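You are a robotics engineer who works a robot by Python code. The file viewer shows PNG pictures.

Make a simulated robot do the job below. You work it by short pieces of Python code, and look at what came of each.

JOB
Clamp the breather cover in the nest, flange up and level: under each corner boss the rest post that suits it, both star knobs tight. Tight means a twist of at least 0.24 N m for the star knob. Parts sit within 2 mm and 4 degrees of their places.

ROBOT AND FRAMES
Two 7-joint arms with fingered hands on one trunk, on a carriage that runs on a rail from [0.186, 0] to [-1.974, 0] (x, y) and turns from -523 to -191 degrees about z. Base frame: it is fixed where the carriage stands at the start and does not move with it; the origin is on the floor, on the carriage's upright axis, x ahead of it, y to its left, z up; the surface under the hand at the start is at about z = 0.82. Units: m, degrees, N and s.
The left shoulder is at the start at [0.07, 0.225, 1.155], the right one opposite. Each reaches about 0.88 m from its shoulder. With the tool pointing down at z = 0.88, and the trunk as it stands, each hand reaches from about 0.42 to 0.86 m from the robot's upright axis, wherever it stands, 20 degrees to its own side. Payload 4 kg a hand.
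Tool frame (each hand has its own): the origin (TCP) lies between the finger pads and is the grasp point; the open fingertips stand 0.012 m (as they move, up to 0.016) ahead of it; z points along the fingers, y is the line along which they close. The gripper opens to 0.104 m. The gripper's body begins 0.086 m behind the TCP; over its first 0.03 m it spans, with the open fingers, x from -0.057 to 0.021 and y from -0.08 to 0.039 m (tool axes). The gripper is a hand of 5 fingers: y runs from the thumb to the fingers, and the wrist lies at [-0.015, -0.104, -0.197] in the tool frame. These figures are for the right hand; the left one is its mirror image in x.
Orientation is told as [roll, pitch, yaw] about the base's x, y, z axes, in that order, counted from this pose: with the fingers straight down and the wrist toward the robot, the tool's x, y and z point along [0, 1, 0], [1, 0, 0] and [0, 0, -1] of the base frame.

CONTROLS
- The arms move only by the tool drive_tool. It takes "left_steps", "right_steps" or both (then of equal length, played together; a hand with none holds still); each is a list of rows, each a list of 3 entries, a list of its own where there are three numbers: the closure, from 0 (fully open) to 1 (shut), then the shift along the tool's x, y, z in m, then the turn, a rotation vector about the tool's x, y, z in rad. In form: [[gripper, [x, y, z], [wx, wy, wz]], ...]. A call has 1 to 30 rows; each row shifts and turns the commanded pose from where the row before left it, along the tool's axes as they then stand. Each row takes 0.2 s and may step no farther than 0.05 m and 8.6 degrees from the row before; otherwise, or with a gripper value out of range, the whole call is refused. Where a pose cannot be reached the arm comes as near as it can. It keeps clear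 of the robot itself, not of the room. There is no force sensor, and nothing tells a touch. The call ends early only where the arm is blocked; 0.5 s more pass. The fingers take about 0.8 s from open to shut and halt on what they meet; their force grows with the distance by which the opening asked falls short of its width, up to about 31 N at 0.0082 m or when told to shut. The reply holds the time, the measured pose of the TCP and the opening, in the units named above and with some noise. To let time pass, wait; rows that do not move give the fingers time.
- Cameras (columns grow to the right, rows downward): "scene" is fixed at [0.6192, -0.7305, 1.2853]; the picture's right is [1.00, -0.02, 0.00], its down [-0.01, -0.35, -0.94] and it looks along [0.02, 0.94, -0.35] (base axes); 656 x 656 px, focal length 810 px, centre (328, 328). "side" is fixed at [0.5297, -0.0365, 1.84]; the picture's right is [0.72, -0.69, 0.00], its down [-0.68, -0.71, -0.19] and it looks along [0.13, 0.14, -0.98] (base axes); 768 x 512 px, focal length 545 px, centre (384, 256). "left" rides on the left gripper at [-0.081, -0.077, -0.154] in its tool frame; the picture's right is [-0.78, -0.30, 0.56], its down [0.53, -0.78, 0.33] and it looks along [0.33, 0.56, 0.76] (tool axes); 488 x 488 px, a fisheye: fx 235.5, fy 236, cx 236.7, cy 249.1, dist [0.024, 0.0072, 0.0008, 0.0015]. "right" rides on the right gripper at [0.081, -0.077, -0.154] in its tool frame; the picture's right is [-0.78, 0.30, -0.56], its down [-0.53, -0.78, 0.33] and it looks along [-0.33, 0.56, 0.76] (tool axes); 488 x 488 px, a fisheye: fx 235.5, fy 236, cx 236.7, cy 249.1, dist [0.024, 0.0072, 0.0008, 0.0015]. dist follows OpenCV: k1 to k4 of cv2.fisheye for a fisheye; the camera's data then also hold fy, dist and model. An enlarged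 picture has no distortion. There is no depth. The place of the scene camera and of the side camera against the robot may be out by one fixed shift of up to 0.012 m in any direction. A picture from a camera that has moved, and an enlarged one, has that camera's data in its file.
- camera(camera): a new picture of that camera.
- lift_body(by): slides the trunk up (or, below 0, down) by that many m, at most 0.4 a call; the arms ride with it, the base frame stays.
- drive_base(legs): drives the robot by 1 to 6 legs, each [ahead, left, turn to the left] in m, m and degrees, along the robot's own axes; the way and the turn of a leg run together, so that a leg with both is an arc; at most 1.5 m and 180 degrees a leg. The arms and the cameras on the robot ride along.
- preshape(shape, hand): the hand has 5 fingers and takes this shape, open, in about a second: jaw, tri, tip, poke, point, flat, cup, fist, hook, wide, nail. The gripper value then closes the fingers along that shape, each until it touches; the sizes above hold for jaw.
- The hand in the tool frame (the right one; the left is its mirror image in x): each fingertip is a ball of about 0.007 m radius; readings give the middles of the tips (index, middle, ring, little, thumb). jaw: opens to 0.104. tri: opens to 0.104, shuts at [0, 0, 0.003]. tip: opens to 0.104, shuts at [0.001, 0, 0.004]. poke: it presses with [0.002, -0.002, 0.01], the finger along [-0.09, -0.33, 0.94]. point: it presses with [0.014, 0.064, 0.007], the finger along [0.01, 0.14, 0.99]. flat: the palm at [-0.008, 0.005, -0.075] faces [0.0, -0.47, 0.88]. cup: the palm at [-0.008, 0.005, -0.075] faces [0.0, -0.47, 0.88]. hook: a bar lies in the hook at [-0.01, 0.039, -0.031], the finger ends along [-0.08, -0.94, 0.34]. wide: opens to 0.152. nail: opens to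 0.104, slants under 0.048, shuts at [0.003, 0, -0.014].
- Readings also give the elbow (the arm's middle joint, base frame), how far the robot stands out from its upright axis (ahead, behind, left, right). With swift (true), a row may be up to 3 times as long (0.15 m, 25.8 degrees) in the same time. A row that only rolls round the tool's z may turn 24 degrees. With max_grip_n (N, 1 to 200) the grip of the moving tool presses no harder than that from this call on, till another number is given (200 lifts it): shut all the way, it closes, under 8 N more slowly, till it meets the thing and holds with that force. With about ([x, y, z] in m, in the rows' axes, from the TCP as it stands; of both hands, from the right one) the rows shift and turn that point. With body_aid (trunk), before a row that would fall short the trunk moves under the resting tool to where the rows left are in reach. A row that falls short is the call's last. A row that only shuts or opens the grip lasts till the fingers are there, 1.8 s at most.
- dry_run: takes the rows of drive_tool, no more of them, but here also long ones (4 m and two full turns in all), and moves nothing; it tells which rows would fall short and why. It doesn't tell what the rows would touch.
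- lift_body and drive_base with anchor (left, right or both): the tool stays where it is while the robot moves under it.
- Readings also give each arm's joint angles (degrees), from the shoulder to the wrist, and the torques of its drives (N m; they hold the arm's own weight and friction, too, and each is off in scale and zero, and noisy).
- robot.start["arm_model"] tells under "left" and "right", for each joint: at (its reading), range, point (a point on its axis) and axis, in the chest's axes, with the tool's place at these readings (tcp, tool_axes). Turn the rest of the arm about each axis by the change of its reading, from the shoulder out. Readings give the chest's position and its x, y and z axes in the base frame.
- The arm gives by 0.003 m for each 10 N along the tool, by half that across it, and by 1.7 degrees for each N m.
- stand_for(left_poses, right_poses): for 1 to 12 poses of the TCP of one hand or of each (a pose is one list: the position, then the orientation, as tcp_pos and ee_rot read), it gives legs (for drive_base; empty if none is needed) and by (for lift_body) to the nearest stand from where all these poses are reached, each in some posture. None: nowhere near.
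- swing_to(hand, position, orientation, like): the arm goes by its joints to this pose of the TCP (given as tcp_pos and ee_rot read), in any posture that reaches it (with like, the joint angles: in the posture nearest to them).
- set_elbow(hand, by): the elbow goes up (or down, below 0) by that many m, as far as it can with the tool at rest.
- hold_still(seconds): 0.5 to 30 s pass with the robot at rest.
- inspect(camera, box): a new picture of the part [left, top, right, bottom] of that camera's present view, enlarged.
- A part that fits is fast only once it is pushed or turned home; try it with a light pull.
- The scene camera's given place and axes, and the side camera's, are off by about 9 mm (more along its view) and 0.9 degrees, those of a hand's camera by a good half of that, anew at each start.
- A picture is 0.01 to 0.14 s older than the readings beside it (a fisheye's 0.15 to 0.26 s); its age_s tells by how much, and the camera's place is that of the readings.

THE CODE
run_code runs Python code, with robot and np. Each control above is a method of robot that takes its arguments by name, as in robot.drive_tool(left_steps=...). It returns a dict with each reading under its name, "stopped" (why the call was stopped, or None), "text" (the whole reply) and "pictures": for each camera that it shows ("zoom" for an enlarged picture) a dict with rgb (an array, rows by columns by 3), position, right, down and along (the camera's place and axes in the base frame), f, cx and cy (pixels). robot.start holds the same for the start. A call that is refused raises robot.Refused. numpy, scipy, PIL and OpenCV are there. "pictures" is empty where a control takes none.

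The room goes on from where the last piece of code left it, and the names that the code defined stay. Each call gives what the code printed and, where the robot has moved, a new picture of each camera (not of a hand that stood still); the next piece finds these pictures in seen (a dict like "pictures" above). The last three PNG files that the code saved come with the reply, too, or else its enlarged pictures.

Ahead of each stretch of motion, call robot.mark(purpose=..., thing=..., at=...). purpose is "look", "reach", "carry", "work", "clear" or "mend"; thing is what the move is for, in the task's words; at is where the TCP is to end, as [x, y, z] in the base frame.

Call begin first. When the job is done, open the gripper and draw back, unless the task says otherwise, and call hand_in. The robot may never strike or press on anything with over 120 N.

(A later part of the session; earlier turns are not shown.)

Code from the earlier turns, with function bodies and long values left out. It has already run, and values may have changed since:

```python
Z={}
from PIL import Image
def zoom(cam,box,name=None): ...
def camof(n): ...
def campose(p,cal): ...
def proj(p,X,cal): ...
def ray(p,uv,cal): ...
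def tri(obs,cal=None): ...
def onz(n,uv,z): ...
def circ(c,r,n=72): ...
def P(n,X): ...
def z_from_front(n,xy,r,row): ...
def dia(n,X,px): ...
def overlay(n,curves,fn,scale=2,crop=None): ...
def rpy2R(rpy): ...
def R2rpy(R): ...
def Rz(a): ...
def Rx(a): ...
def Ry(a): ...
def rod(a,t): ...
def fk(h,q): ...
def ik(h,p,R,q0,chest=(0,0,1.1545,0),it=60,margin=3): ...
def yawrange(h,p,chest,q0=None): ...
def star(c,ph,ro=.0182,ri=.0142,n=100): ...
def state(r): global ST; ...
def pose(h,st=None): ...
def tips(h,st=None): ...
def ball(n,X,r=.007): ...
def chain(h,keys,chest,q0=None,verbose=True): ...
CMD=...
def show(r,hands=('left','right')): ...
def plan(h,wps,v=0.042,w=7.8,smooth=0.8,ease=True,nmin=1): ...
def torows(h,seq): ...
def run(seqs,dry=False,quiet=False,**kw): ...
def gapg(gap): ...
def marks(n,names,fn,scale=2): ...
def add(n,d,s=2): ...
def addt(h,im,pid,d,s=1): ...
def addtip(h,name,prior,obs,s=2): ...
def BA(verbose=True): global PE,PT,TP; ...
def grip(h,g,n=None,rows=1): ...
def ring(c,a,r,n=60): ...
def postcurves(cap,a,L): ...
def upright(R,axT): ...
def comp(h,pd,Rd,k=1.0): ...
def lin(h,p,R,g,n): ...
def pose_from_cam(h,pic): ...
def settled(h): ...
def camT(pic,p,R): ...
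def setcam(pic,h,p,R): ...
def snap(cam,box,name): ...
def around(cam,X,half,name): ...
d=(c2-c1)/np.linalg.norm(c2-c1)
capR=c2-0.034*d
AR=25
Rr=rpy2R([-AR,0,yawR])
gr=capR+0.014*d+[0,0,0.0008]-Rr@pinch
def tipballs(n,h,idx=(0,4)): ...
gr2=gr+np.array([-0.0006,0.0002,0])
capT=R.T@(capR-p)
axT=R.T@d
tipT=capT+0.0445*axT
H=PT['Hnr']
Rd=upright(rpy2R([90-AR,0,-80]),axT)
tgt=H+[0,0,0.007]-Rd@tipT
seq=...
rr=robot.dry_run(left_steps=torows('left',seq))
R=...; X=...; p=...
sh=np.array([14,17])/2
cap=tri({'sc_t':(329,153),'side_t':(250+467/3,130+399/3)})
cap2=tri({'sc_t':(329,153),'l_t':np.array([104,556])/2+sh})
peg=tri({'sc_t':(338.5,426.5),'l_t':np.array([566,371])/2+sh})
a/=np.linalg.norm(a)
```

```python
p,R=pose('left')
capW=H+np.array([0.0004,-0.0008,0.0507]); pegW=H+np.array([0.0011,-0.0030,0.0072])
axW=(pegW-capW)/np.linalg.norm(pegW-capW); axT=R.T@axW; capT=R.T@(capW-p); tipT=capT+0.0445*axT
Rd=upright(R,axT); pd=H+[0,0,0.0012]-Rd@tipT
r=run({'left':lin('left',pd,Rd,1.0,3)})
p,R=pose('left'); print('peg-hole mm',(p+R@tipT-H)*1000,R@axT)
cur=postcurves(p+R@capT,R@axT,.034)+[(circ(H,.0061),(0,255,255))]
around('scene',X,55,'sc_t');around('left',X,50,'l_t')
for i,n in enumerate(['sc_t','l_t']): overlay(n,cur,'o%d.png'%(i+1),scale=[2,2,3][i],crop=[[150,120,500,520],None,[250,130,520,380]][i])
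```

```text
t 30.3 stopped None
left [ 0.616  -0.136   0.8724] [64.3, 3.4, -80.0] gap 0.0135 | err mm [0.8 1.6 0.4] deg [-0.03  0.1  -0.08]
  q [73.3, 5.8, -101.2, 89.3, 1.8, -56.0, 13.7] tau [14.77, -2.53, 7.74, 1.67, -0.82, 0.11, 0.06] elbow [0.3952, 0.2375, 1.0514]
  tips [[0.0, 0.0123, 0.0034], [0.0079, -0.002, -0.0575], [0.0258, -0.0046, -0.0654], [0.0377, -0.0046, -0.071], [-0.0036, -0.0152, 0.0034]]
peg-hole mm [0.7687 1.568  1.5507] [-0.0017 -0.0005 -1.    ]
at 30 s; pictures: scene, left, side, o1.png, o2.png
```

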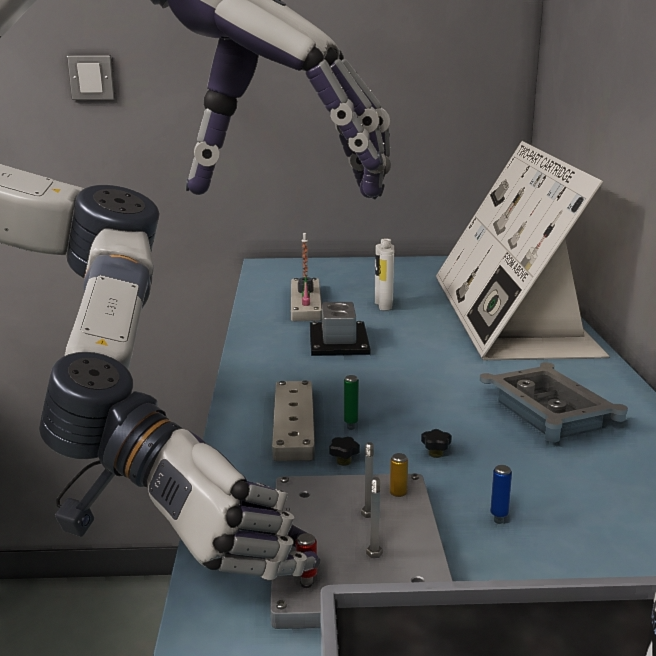

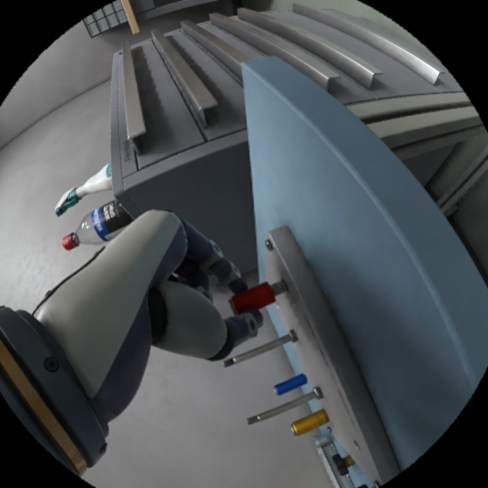

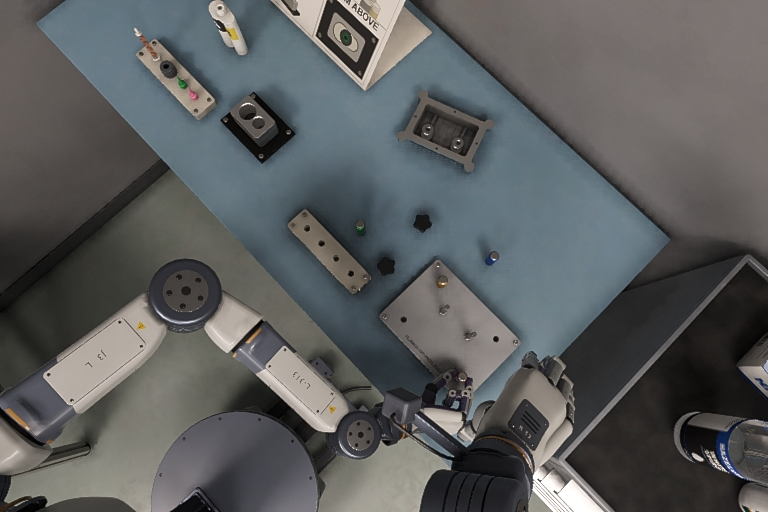

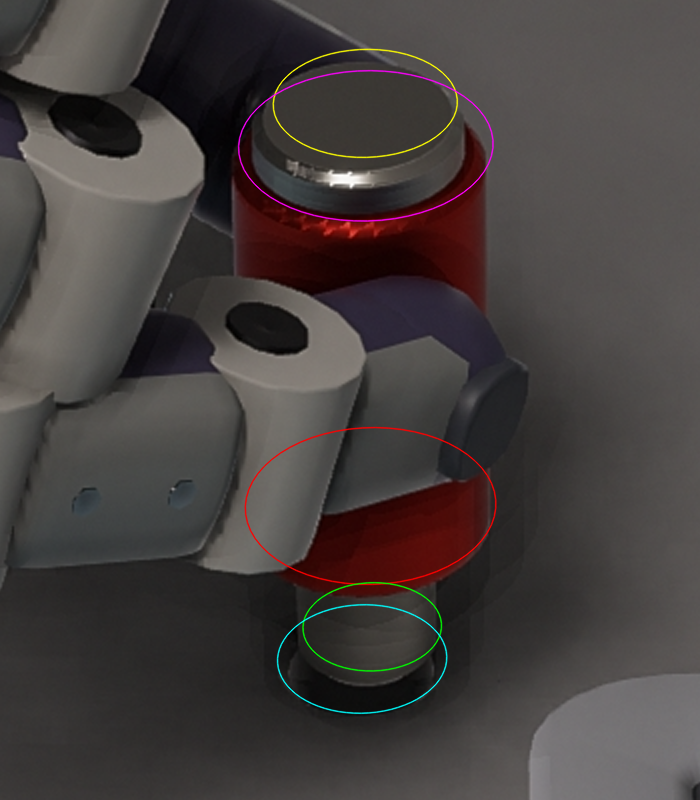

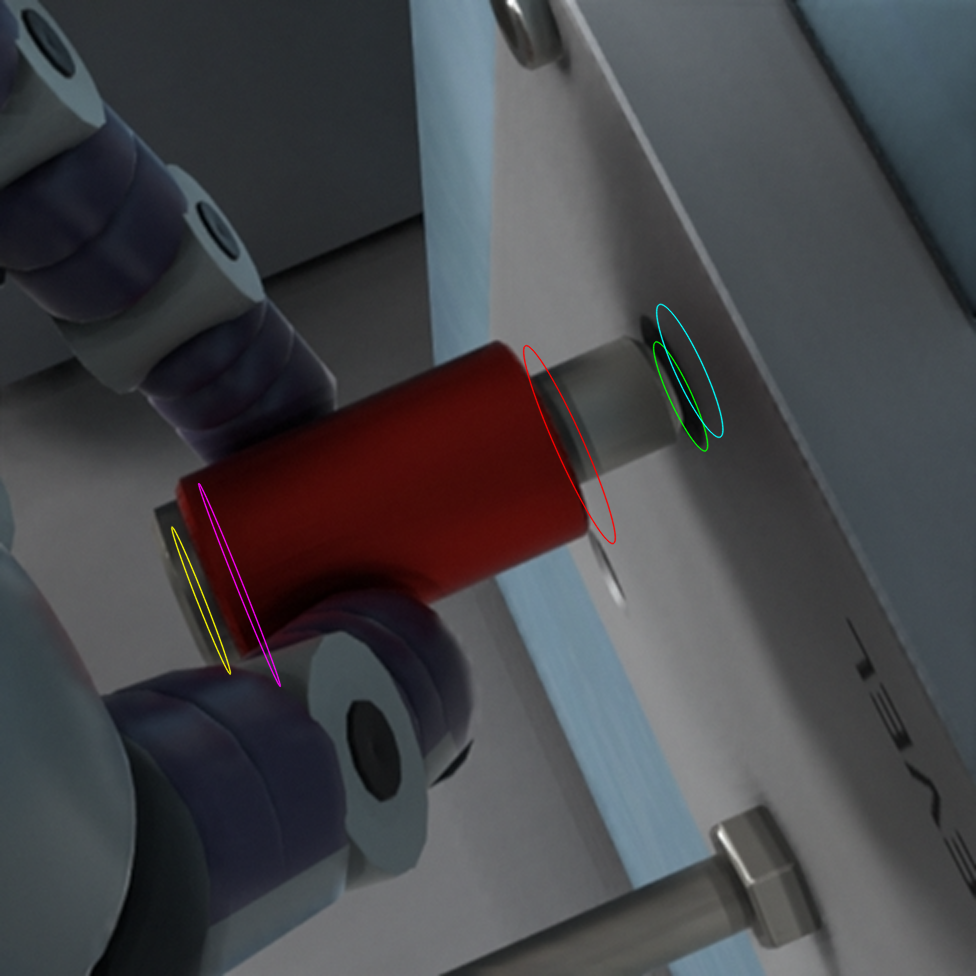

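```python
p,R,g=CMD['left']
r=run({'left':[(p+[-0.0002,0,-dz],R,1.0) for dz in (0.002,0.005,0.009,0.012,0.0135)]})
around('scene',X,55,'sc_t');around('left',X,50,'l_t')
cur=postcurves(H+[0,0,.034],np.array([0,0,-1.]),.034)
for i,n in enumerate(['sc_t','l_t']): overlay(n,cur,'o%d.png'%(i+1),scale=[2,1,3][i],crop=[[150,150,500,520],None,[250,130,520,380]][i])
```

```text
t 31.8 stopped None
left [ 0.6151 -0.1364  0.8591] [64.4, 3.4, -80.1] gap 0.012 | err mm [0.1 1.2 0.6] deg [-0.01 -0.   -0.19]
  q [72.1, 5.5, -102.4, 88.0, -0.3, -55.2, 15.4] tau [13.48, -1.46, 6.91, 1.69, -0.48, -0.17, 0.08] elbow [0.3948, 0.2383, 1.0461]
  tips [[0.0, 0.0125, 0.0039], [0.0079, -0.002, -0.0575], [0.0258, -0.0046, -0.0654], [0.0377, -0.0046, -0.071], [-0.0009, -0.0146, 0.003]]
at 32 s; pictures: scene, left, side, o1.png, o2.png
```

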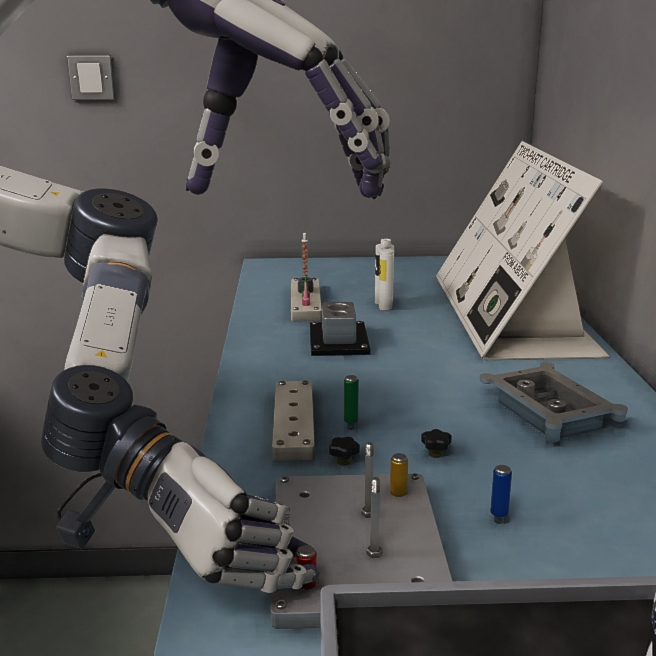

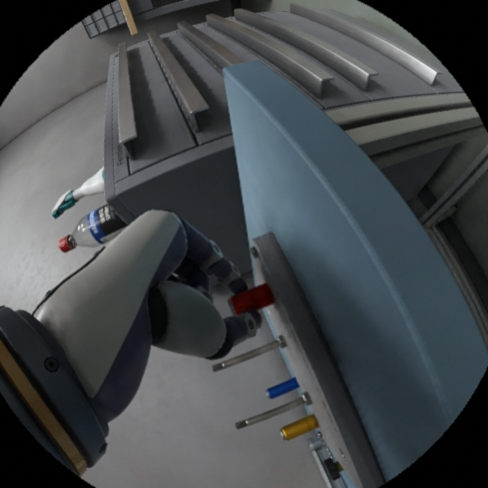

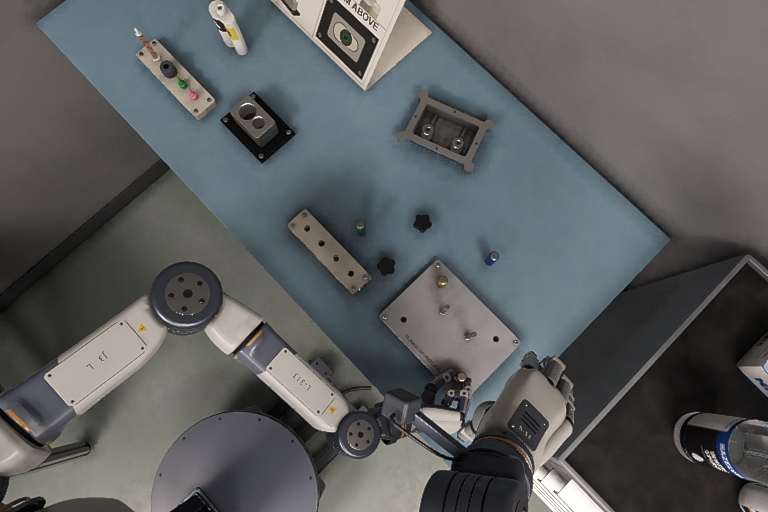

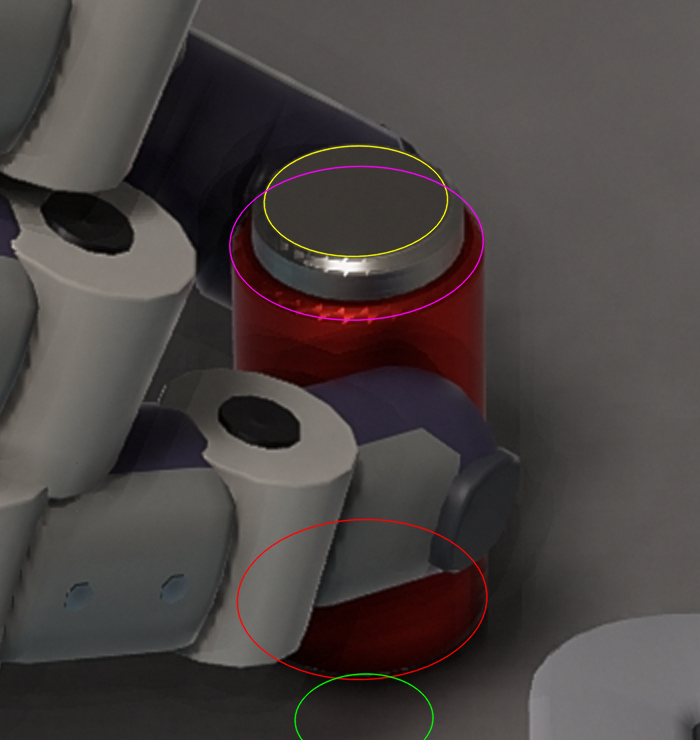

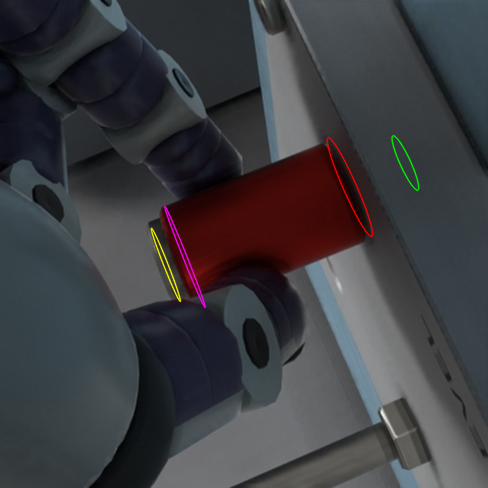

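```python
p,R,g=CMD['left']; go=gapg(0.042)
park=np.array([PT['green'][0]-0.183,PT['green'][1],0.985])
robot.mark(purpose='clear',thing='red rest post',at=[float(x) for x in park])
r=run({'left':[(p,R,0.8),(p+[0,0,0.001],R,go),(p+[0,0,0.002],R,go)]},quiet=True)
seq=plan('left',[(p+[-0.025,0.004,0.04],R,go),(np.array([0.53,0.02,0.965]),rpy2R([30,0,-45]),go),(park,rpy2R([0,0,-5]),go)],v=0.04)
rr=robot.dry_run(left_steps=torows('left',seq)); print(len(seq),rr['text'])
if 'every row' in rr['text']:
    r=run({'left':seq})
```

```text
18 every row is in reach
left fingertips at the last pose, as now bent (base frame): [[0.524, 0.178, 0.981], [0.493, 0.19, 1.032], [0.491, 0.206, 1.041], [0.491, 0.217, 1.047], [0.467, 0.183, 0.982]]
t 37.8 stopped None
left [0.497  0.1802 0.9869] [0.0, 0.1, -5.2] gap 0.0412 | err mm [1.2 0.2 1.9] deg [ 0.01  0.1  -0.2 ]
  q [66.0, 52.2, -56.4, 128.0, 53.8, -92.4, 59.1] tau [11.84, 1.93, 6.78, 0.85, -0.46, 0.46, -0.09] elbow [0.2765, 0.4807, 1.0783]
  tips [[0.0001, 0.0279, 0.0042], [0.0086, -0.0038, -0.0472], [0.0246, -0.0072, -0.0564], [0.0362, -0.0079, -0.0624], [0.0, -0.0285, 0.004]]
at 38 s; pictures: scene, left, side
```

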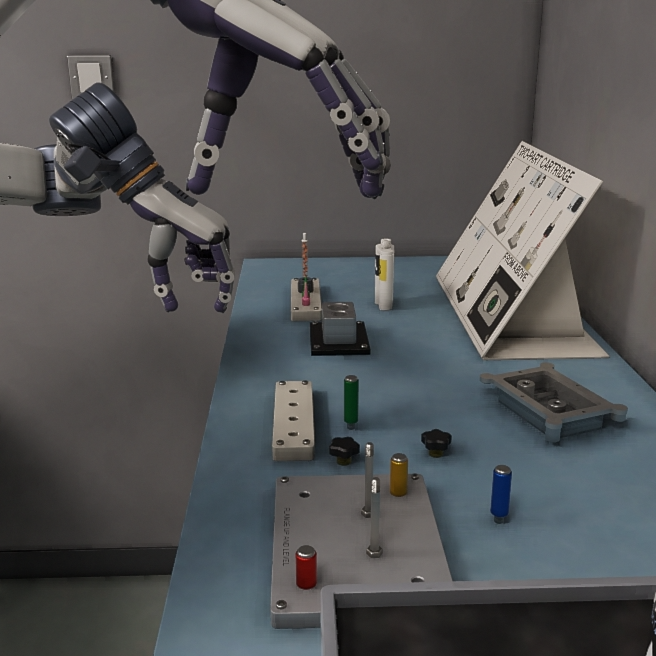

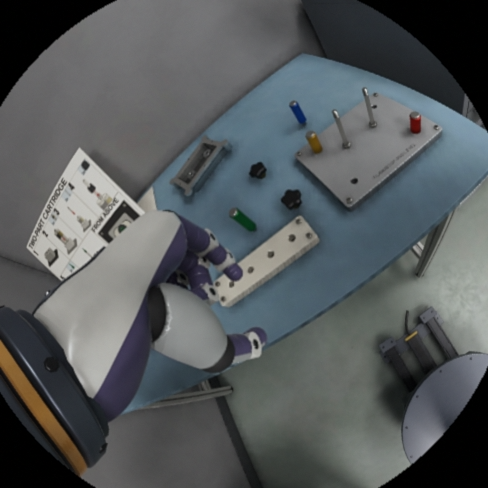

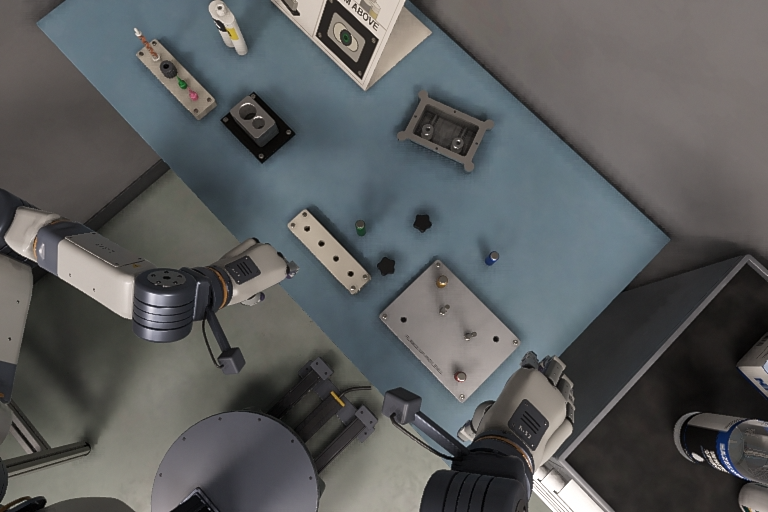

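```python
before={h:pose(h) for h in ('left','right')}; ch0=np.array(ST['chest position'])
robot.mark(purpose='reach',thing='green rest post',at=[float(PT['green'][0]),float(PT['green'][1]),0.985])
r=robot.drive_base(legs=[[0.183,0,0]]); print(r['text']); state(r)
for h in ('left','right'): print(h,pose(h)[0]-before[h][0])
```

```text
clock: 39.9
left_tcp_pos: [0.6742, 0.181, 0.9871]
left_ee_rot: [0.1, 0.0, -5.2]
left_finger_gap: 0.0412
left_shape: tip
left_fingertips: [[0.0001, 0.0279, 0.0042], [0.0086, -0.0038, -0.0472], [0.0246, -0.0072, -0.0564], [0.0362, -0.0079, -0.0624], [0.0, -0.0285, 0.004]]
left_joint angles: [66.1, 52.1, -56.4, 127.9, 53.7, -92.4, 59.1]
left_joint torques: [11.15, 2.65, 6.82, 1.29, -0.56, 0.53, 0.01]
left_elbow: [0.4544, 0.482, 1.0762]
right_tcp_pos: [0.7848, -0.1476, 1.1851]
right_ee_rot: [0.0, 0.1, 0.0]
right_finger_gap: 0.1037
right_shape: jaw
right_fingertips: [[0.0066, 0.0579, 0.0031], [-0.0112, 0.0588, 0.0044], [-0.0284, 0.0595, 0.0002], [-0.0428, 0.0574, -0.0191], [0.0005, -0.058, 0.002]]
right_joint angles: [97.4, 32.2, -60.4, 90.9, -115.1, 102.0, -130.5]
right_joint torques: [18.59, 1.53, 5.02, 0.67, -0.5, -0.68, -0.19]
right_elbow: [0.5394, -0.3904, 1.2063]
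trunk travel left (down, up): [-0.651, 0.289]
robot x, y, heading: [0.1788, 0.0031, 0.0]
stands out: [0.682, 2.372, 0.558, 0.471]
chest position: [0.1772, 0.0005, 1.1559]
chest axes: [[1.0, 0.0, 0.0008], [0.0, 1.0, 0.0], [-0.0008, 0.0, 1.0]]
left [0.1772 0.0008 0.0002]
right [0.1777 0.001  0.0016]
at 40 s; pictures: scene, right, left, side
```

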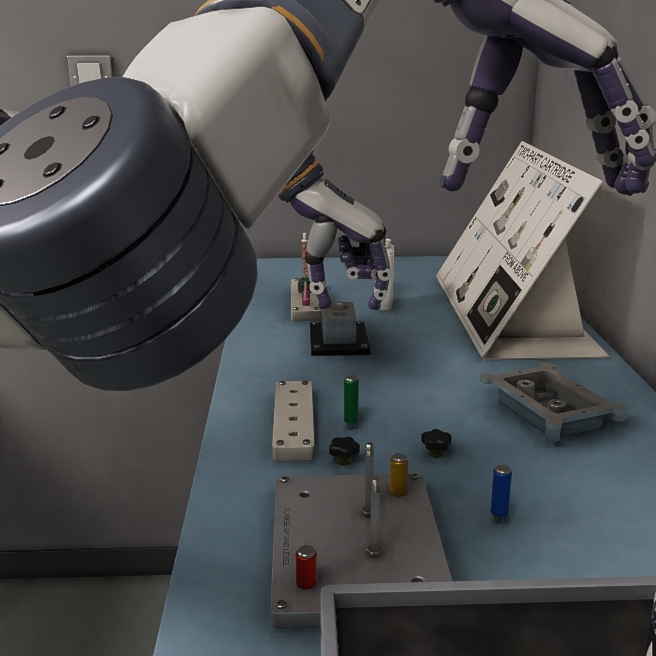

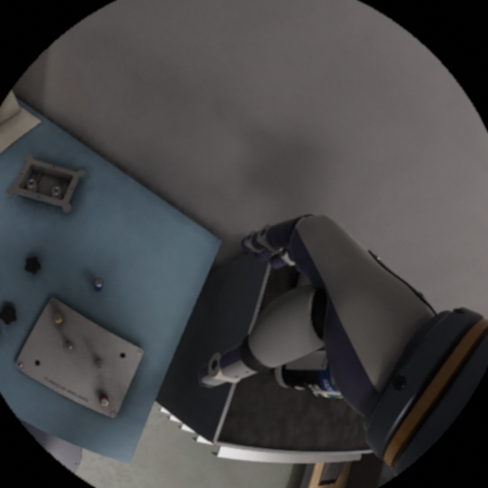

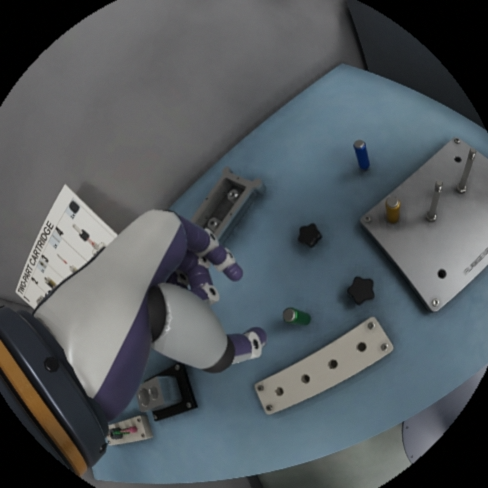

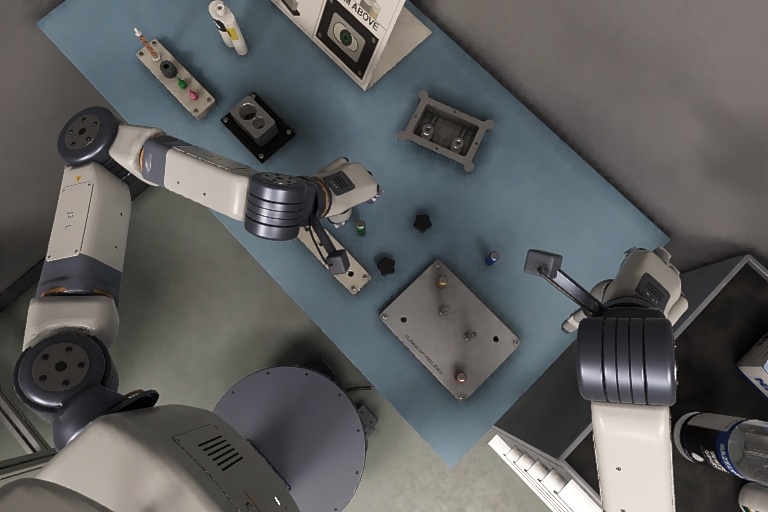

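```python
for h in ('left','right'):
    CMD[h][0]=CMD[h][0]+np.array([0.1775,0.0008,0.0])
    print(h,(pose(h)[0]-CMD[h][0])*1000)
pinch=np.array([-0.0012,0.001,0.004])
Rg=rpy2R([0,0,-5]); gg=PT['green']-[0,0,0.015]-Rg@pinch; go=CMD['left'][2]
robot.mark(purpose='reach',thing='green rest post',at=[float(x) for x in gg])
sR=plan('right',[(np.array([0.60,-0.34,1.15]),rpy2R([0,-5,-15]),0.0),(np.array([0.46,-0.52,1.06]),rpy2R([0,-10,-35]),0.0)],v=0.047)
sL=plan('left',[(gg+[0,0,0.03],Rg,go)],v=0.0085,smooth=0.8)
n=max(len(sR),len(sL)); print(len(sR),len(sL))
sR=sR+[sR[-1]]*(n-len(sR)); sL=sL+[sL[-1]]*(n-len(sL))
rr=robot.dry_run(left_steps=torows('left',sL),right_steps=torows('right',sR)); print(rr['text'])
if 'every row' in rr['text'] and 'short' not in rr['text']:
    r=run({'left':sL,'right':sR})
    X=PT['green']; dn=np.array([0,0,-1.])
    around('scene',X,55,'sc_t');around('left',X,60,'l_t')
    for i,n in enumerate(['sc_t','l_t']): overlay(n,postcurves(X,dn,.058)+tipballs(n,'left'),'o%d.png'%(i+1),scale=[1,2,1][i])
```

```text
left [0.8589 0.1859 2.1   ]
right [0.2 0.2 1.7]
15 13
every row is in reach
left fingertips at the last pose, as now bent (base frame): [[0.707, 0.178, 0.904], [0.676, 0.19, 0.955], [0.675, 0.206, 0.964], [0.675, 0.217, 0.97], [0.651, 0.183, 0.905]]
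right fingertips at the last pose, as now bent (base frame): [[0.511, -0.549, 1.068], [0.502, -0.563, 1.067], [0.492, -0.577, 1.071], [0.479, -0.586, 1.089], [0.413, -0.488, 1.048]]
t 44.0 stopped None
left [0.6793 0.1799 0.9062] [0.1, 0.1, -5.2] gap 0.0412 | err mm [ 1.4 -1.4  0.2] deg [ 0.11  0.09 -0.2 ]
  q [57.4, 53.3, -61.6, 126.5, 43.2, -83.6, 60.1] tau [11.16, 3.76, 7.0, 2.04, -0.42, 0.35, -0.03] elbow [0.4356, 0.4877, 1.0426]
  tips [[0.0001, 0.0279, 0.0042], [0.0086, -0.0038, -0.0472], [0.0246, -0.0072, -0.0564], [0.0362, -0.0079, -0.0624], [0.0, -0.0285, 0.004]]
right [ 0.461  -0.5217  1.0599] [-0.1, -10.1, -34.7] gap 0.1037 | err mm [ 1.  -1.7 -0.1] deg [-0.14 -0.03  0.28]
  q [94.0, 132.1, -70.9, 140.5, -107.4, 71.8, -134.5] tau [-2.98, 0.83, 4.11, -1.32, -0.43, -0.82, -0.24] elbow [0.0337, -0.4908, 1.1417]
  tips [[0.0066, 0.0579, 0.0031], [-0.0112, 0.0588, 0.0044], [-0.0284, 0.0595, 0.0002], [-0.0428, 0.0574, -0.0191], [0.0005, -0.058, 0.002]]
at 44 s; pictures: scene, right, left, side, o1.png, o2.png
```

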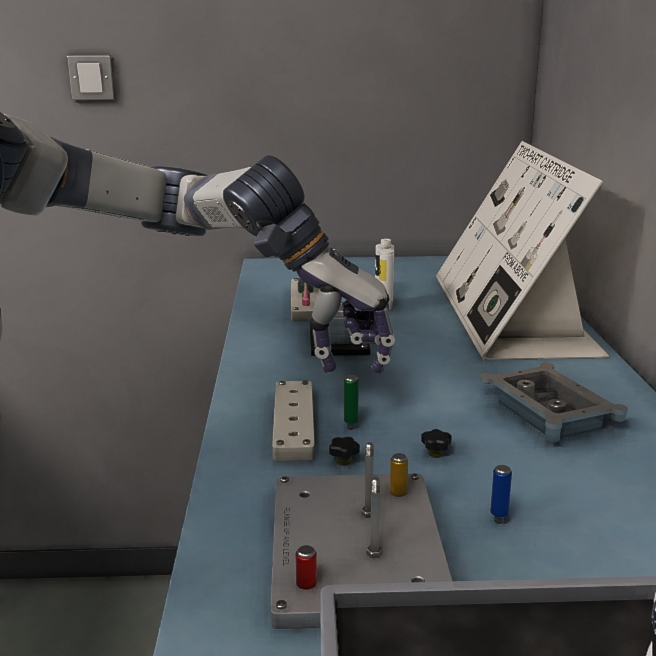

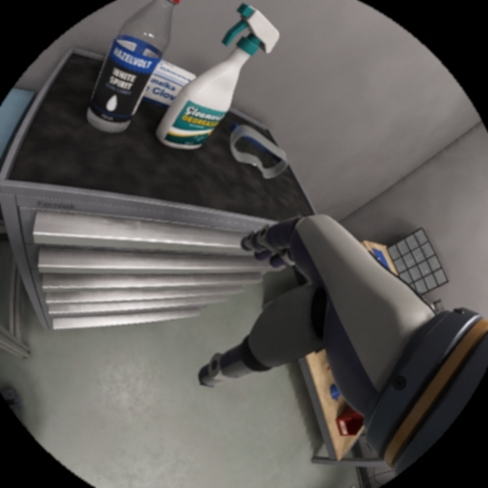

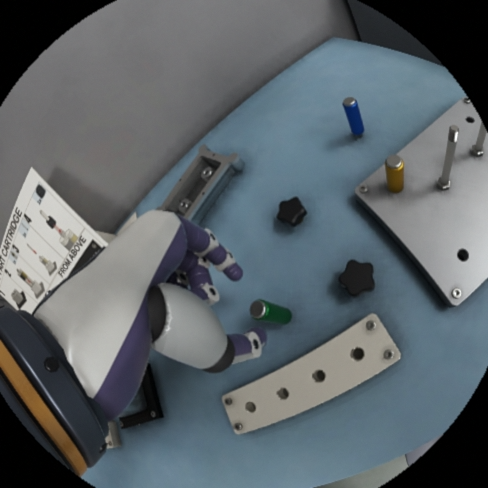

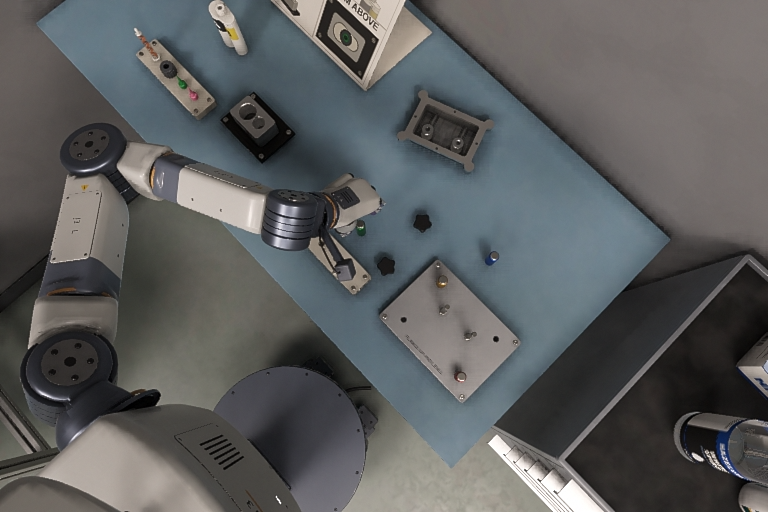

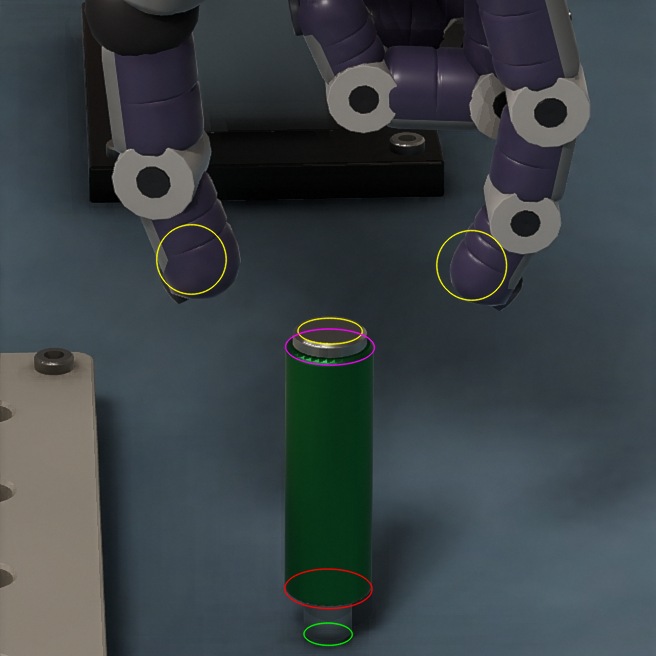

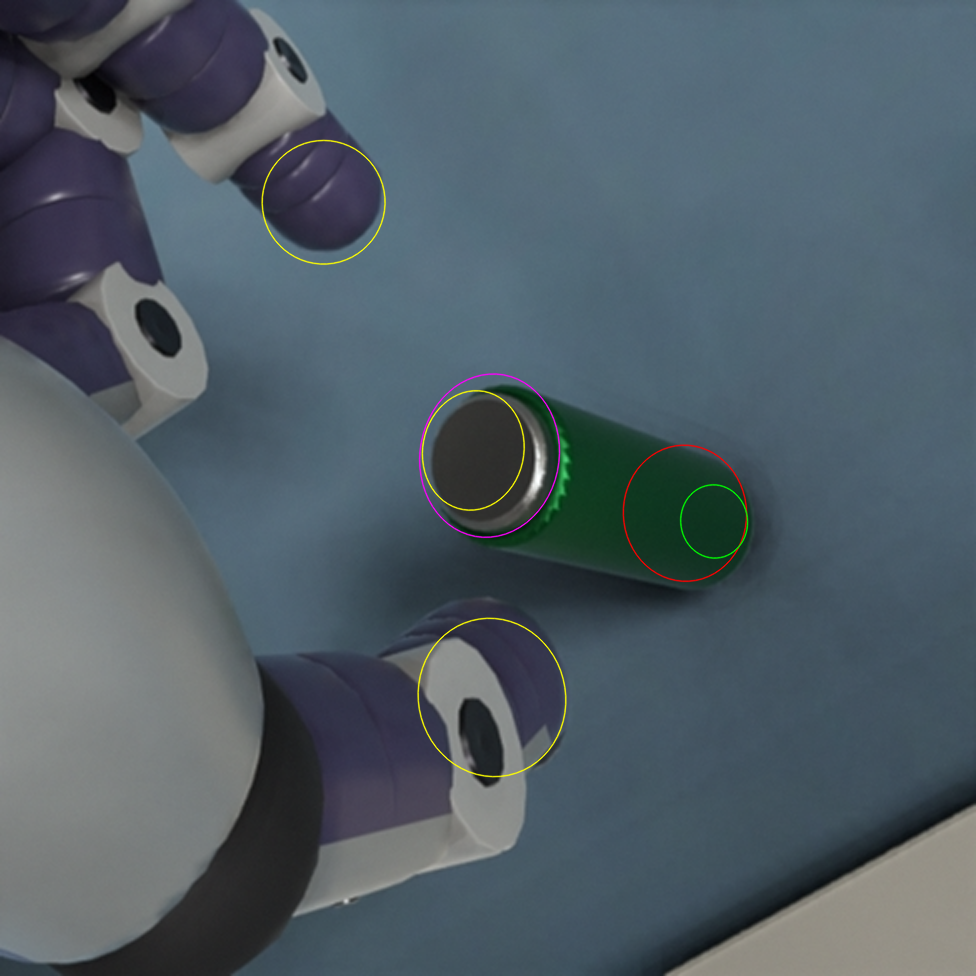

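```python
gg2=gg+np.array([-0.0022,-0.0006,0])
r=run({'left':plan('left',[(gg2+[0,0,0.012],Rg,gapg(0.036)),(gg2,Rg,gapg(0.030))],v=0.014,smooth=0.5)})
X=PT['green']-[0,0,0.015]
around('scene',X,55,'sc_t');around('left',X,60,'l_t')
for i,n in enumerate(['sc_t','l_t']): overlay(n,postcurves(PT['green'],dn,.058)+tipballs(n,'left'),'o%d.png'%(i+1),scale=[1,2,1][i])
```

```text
t 45.4 stopped None
left [0.6775 0.1801 0.8783] [0.1, 0.1, -5.2] gap 0.0286 | err mm [ 1.8 -0.6  2.3] deg [ 0.11  0.09 -0.2 ]
  q [53.8, 53.3, -63.3, 125.8, 38.9, -80.5, 60.9] tau [11.21, 3.41, 6.58, 2.06, -0.55, 0.36, -0.02] elbow [0.4262, 0.4885, 1.0288]
  tips [[-0.0004, 0.0223, 0.0043], [0.0086, -0.0038, -0.0472], [0.025, -0.0073, -0.0553], [0.036, -0.0086, -0.061], [-0.0004, -0.0238, 0.0032]]
at 45 s; pictures: scene, left, side, o1.png, o2.png
```

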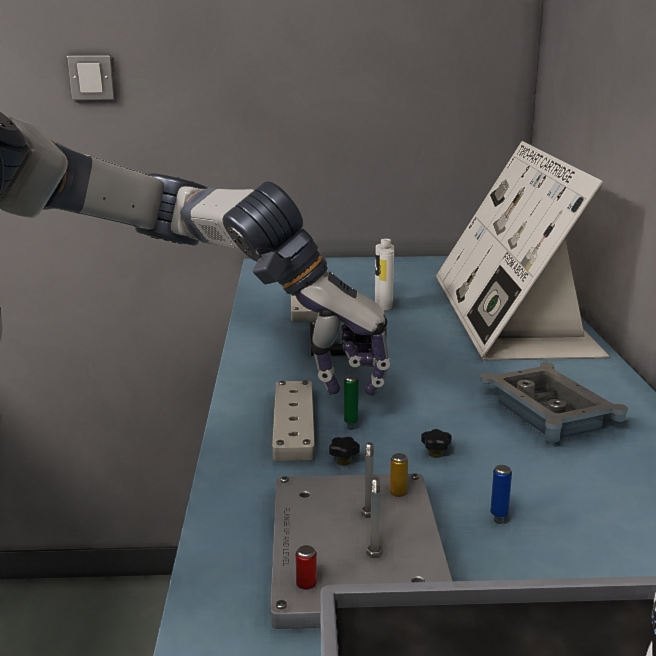

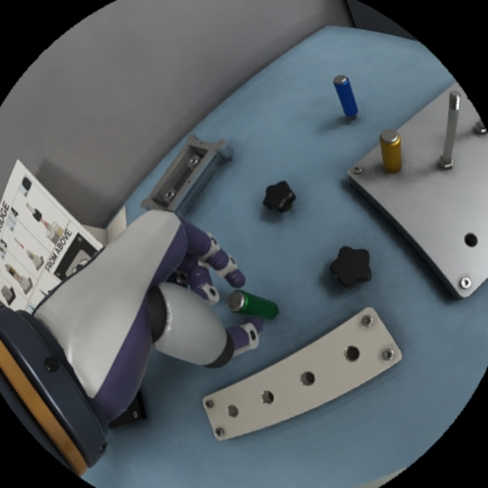

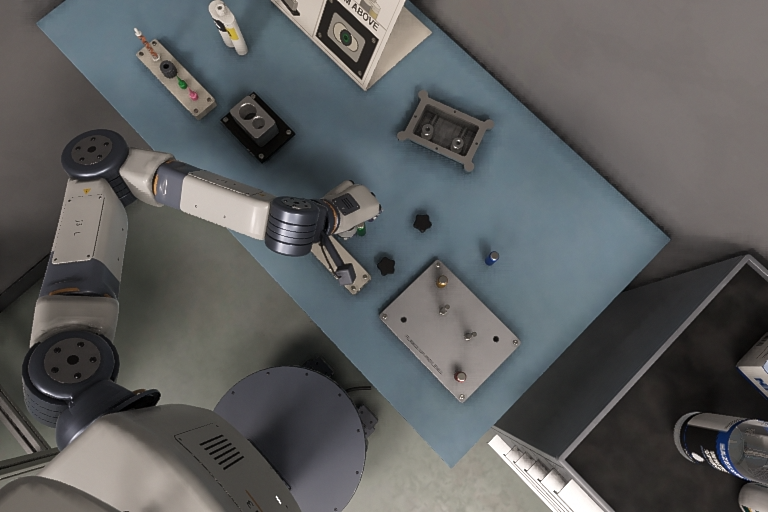

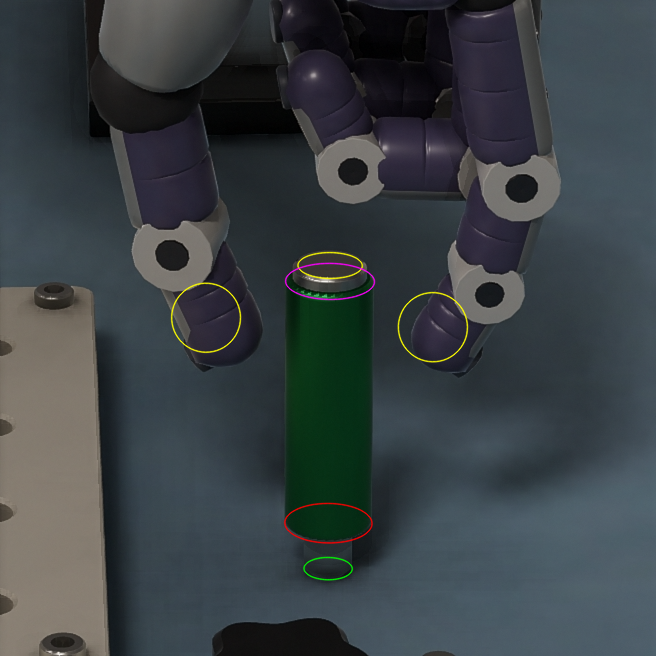

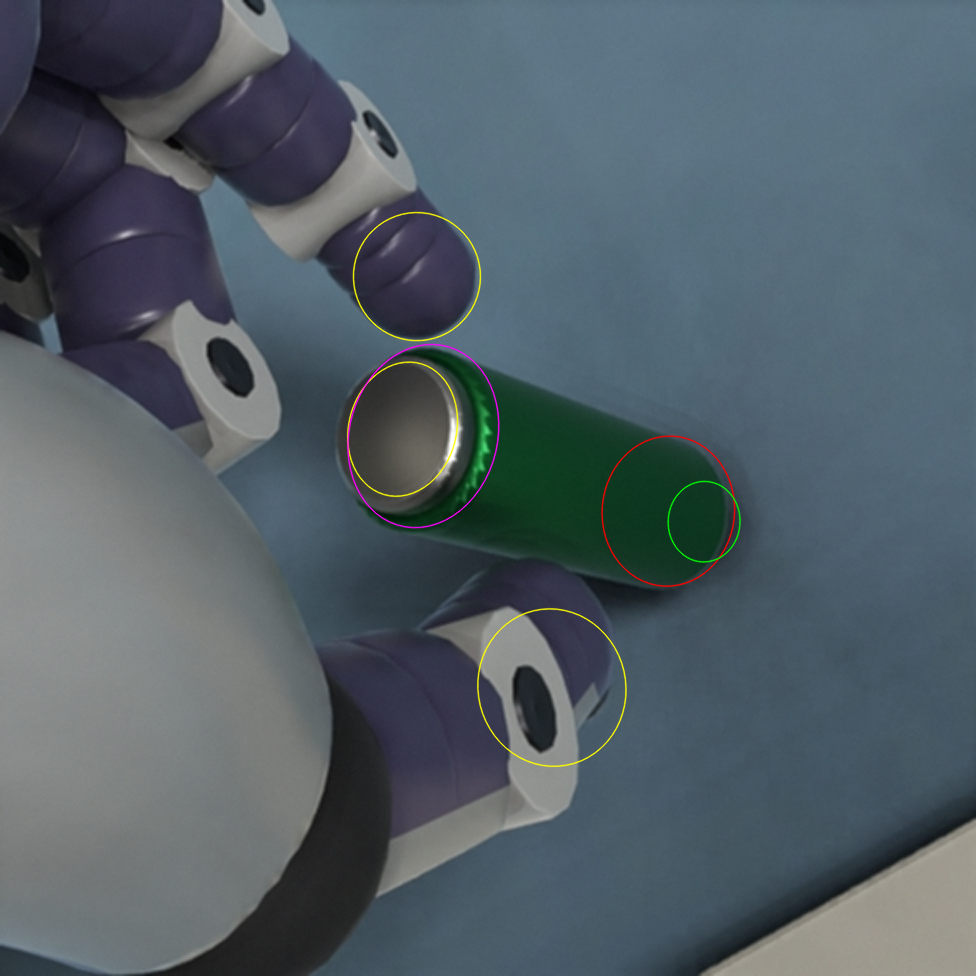

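```python
r=grip('left',1.0,18)
around('scene',X,55,'sc_t');around('left',X,60,'l_t')
for i,n in enumerate(['sc_t','l_t']): overlay(n,postcurves(PT['green'],dn,.058),'o%d.png'%(i+1),scale=[1,1,1][i])
```

```text
t 46.9 stopped None
left [0.6778 0.1801 0.8783] [0.1, 0.1, -5.2] gap 0.0108 | err mm [ 2.1 -0.6  2.3] deg [ 0.11  0.09 -0.2 ]
  q [53.8, 53.3, -63.3, 125.8, 38.9, -80.5, 60.9] tau [11.22, 3.9, 7.0, 2.38, -0.53, 0.53, -0.04] elbow [0.4262, 0.4885, 1.0288]
  tips [[-0.001, 0.0122, 0.0042], [0.0085, -0.0025, -0.0536], [0.0252, -0.0071, -0.0622], [0.0362, -0.0069, -0.0669], [0.0007, -0.0157, 0.0037]]
at 47 s; pictures: scene, left, side, o1.png, o2.png
```

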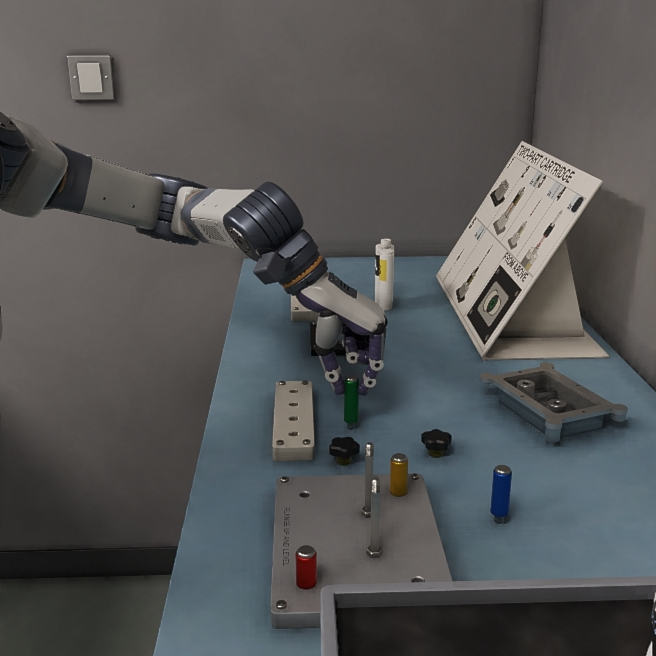

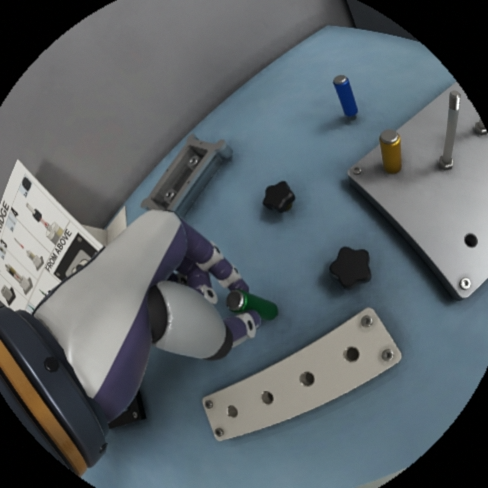

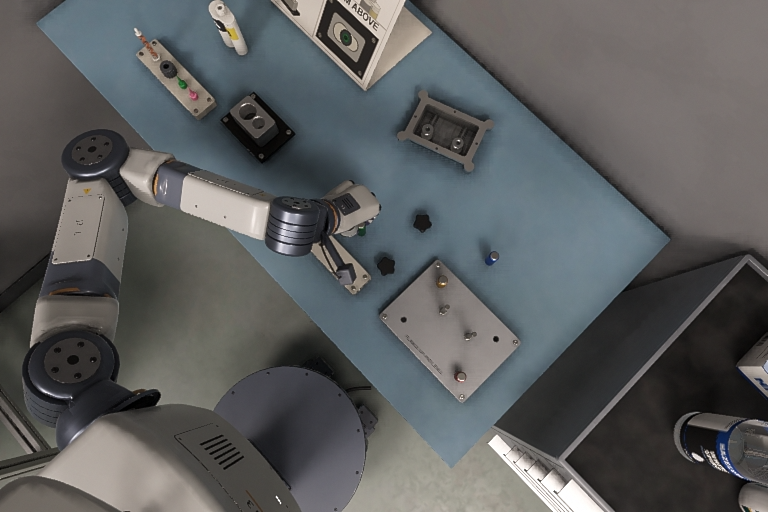

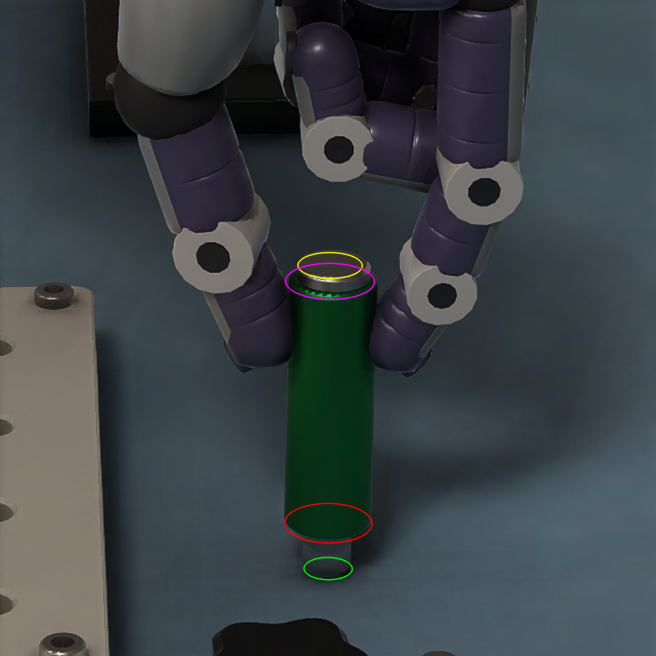

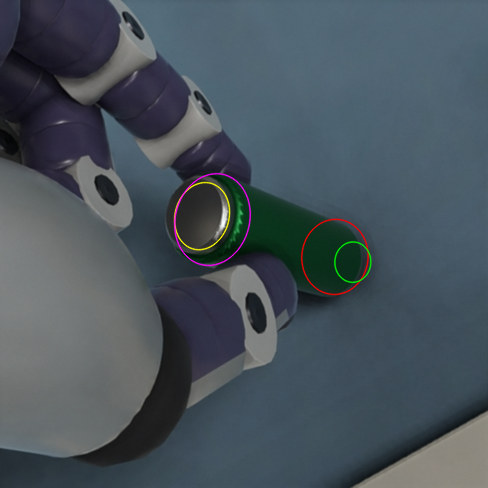

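```python
def mpose(h,w=0.5):
    p,R=pose(h); return w*p+(1-w)*CMD[h][0],R
p,R=mpose('left')
capW=PT['green']+[0.0006,0,0]; pegW=PT['green']+[-0.0002,0,-0.0685]
axW=(pegW-capW)/np.linalg.norm(pegW-capW); axT=R.T@axW; capT=R.T@(capW-p); L=.058; tipT=capT+(L+.0105)*axT; print(capT,axT)
H=PT['Hfr']; Rd=upright(rpy2R([0,0,-2]),axT); tgt=H+[0,0,0.007]-Rd@tipT
robot.mark(purpose='carry',thing='green rest post',at=[float(x) for x in tgt-[0,0,0.017]])
seq=plan('left',[(CMD['left'][0]+[0,0,0.045],Rg,1.0),(np.array([.715,.06,.98]),Rd,1.0),(np.array([.722,-.10,.975]),Rd,1.0),(tgt+[0,0,0.035],Rd,1.0),(tgt,Rd,1.0)],v=0.038)
r=run({'left':seq})
def look_post(H,L,dz=0.025):
    p,R=mpose('left'); print('peg-hole mm',(p+R@tipT-H)*1000,R@axT)
    cur=postcurves(p+R@capT,R@axT,L)+[(circ(H,.0061),(0,255,255))]
    X=H+[0,0,dz]
    around('scene',X,55,'sc_t');around('left',X,50,'l_t');around('side',X,42,'side_t')
    for i,n in enumerate(['sc_t','l_t','side_t']): overlay(n,cur,'o%d.png'%(i+1),scale=[2,2,3][i],crop=[[190,20,470,560],None,[250,130,520,380]][i])
look_post(H,L,0.035)
```

```text
[-0.0001  0.0027 -0.0099] [-0.0028 -0.0099  0.9999]
t 50.3 stopped None
left [ 0.7143 -0.1399  0.9018] [0.3, -0.5, -2.1] gap 0.0107 | err mm [ 0.9 -2.9  1.8] deg [ 0.14  0.06 -0.1 ]
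  q [73.4, -1.6, -82.0, 87.9, 35.7, -93.1, 81.2] tau [14.53, -2.32, 7.08, 2.22, -0.7, 0.31, 0.01] elbow [0.5726, 0.1986, 1.0636]
  tips [[-0.001, 0.0122, 0.0042], [0.0079, -0.0022, -0.0582], [0.0244, -0.0049, -0.0647], [0.0369, -0.0056, -0.0701], [-0.0003, -0.0136, 0.0033]]
peg-hole mm [ 0.3848 -1.3093  7.8733] [-0.0011  0.0025 -1.    ]
at 50 s; pictures: scene, left, side, o1.png, o2.png, o3.png
```

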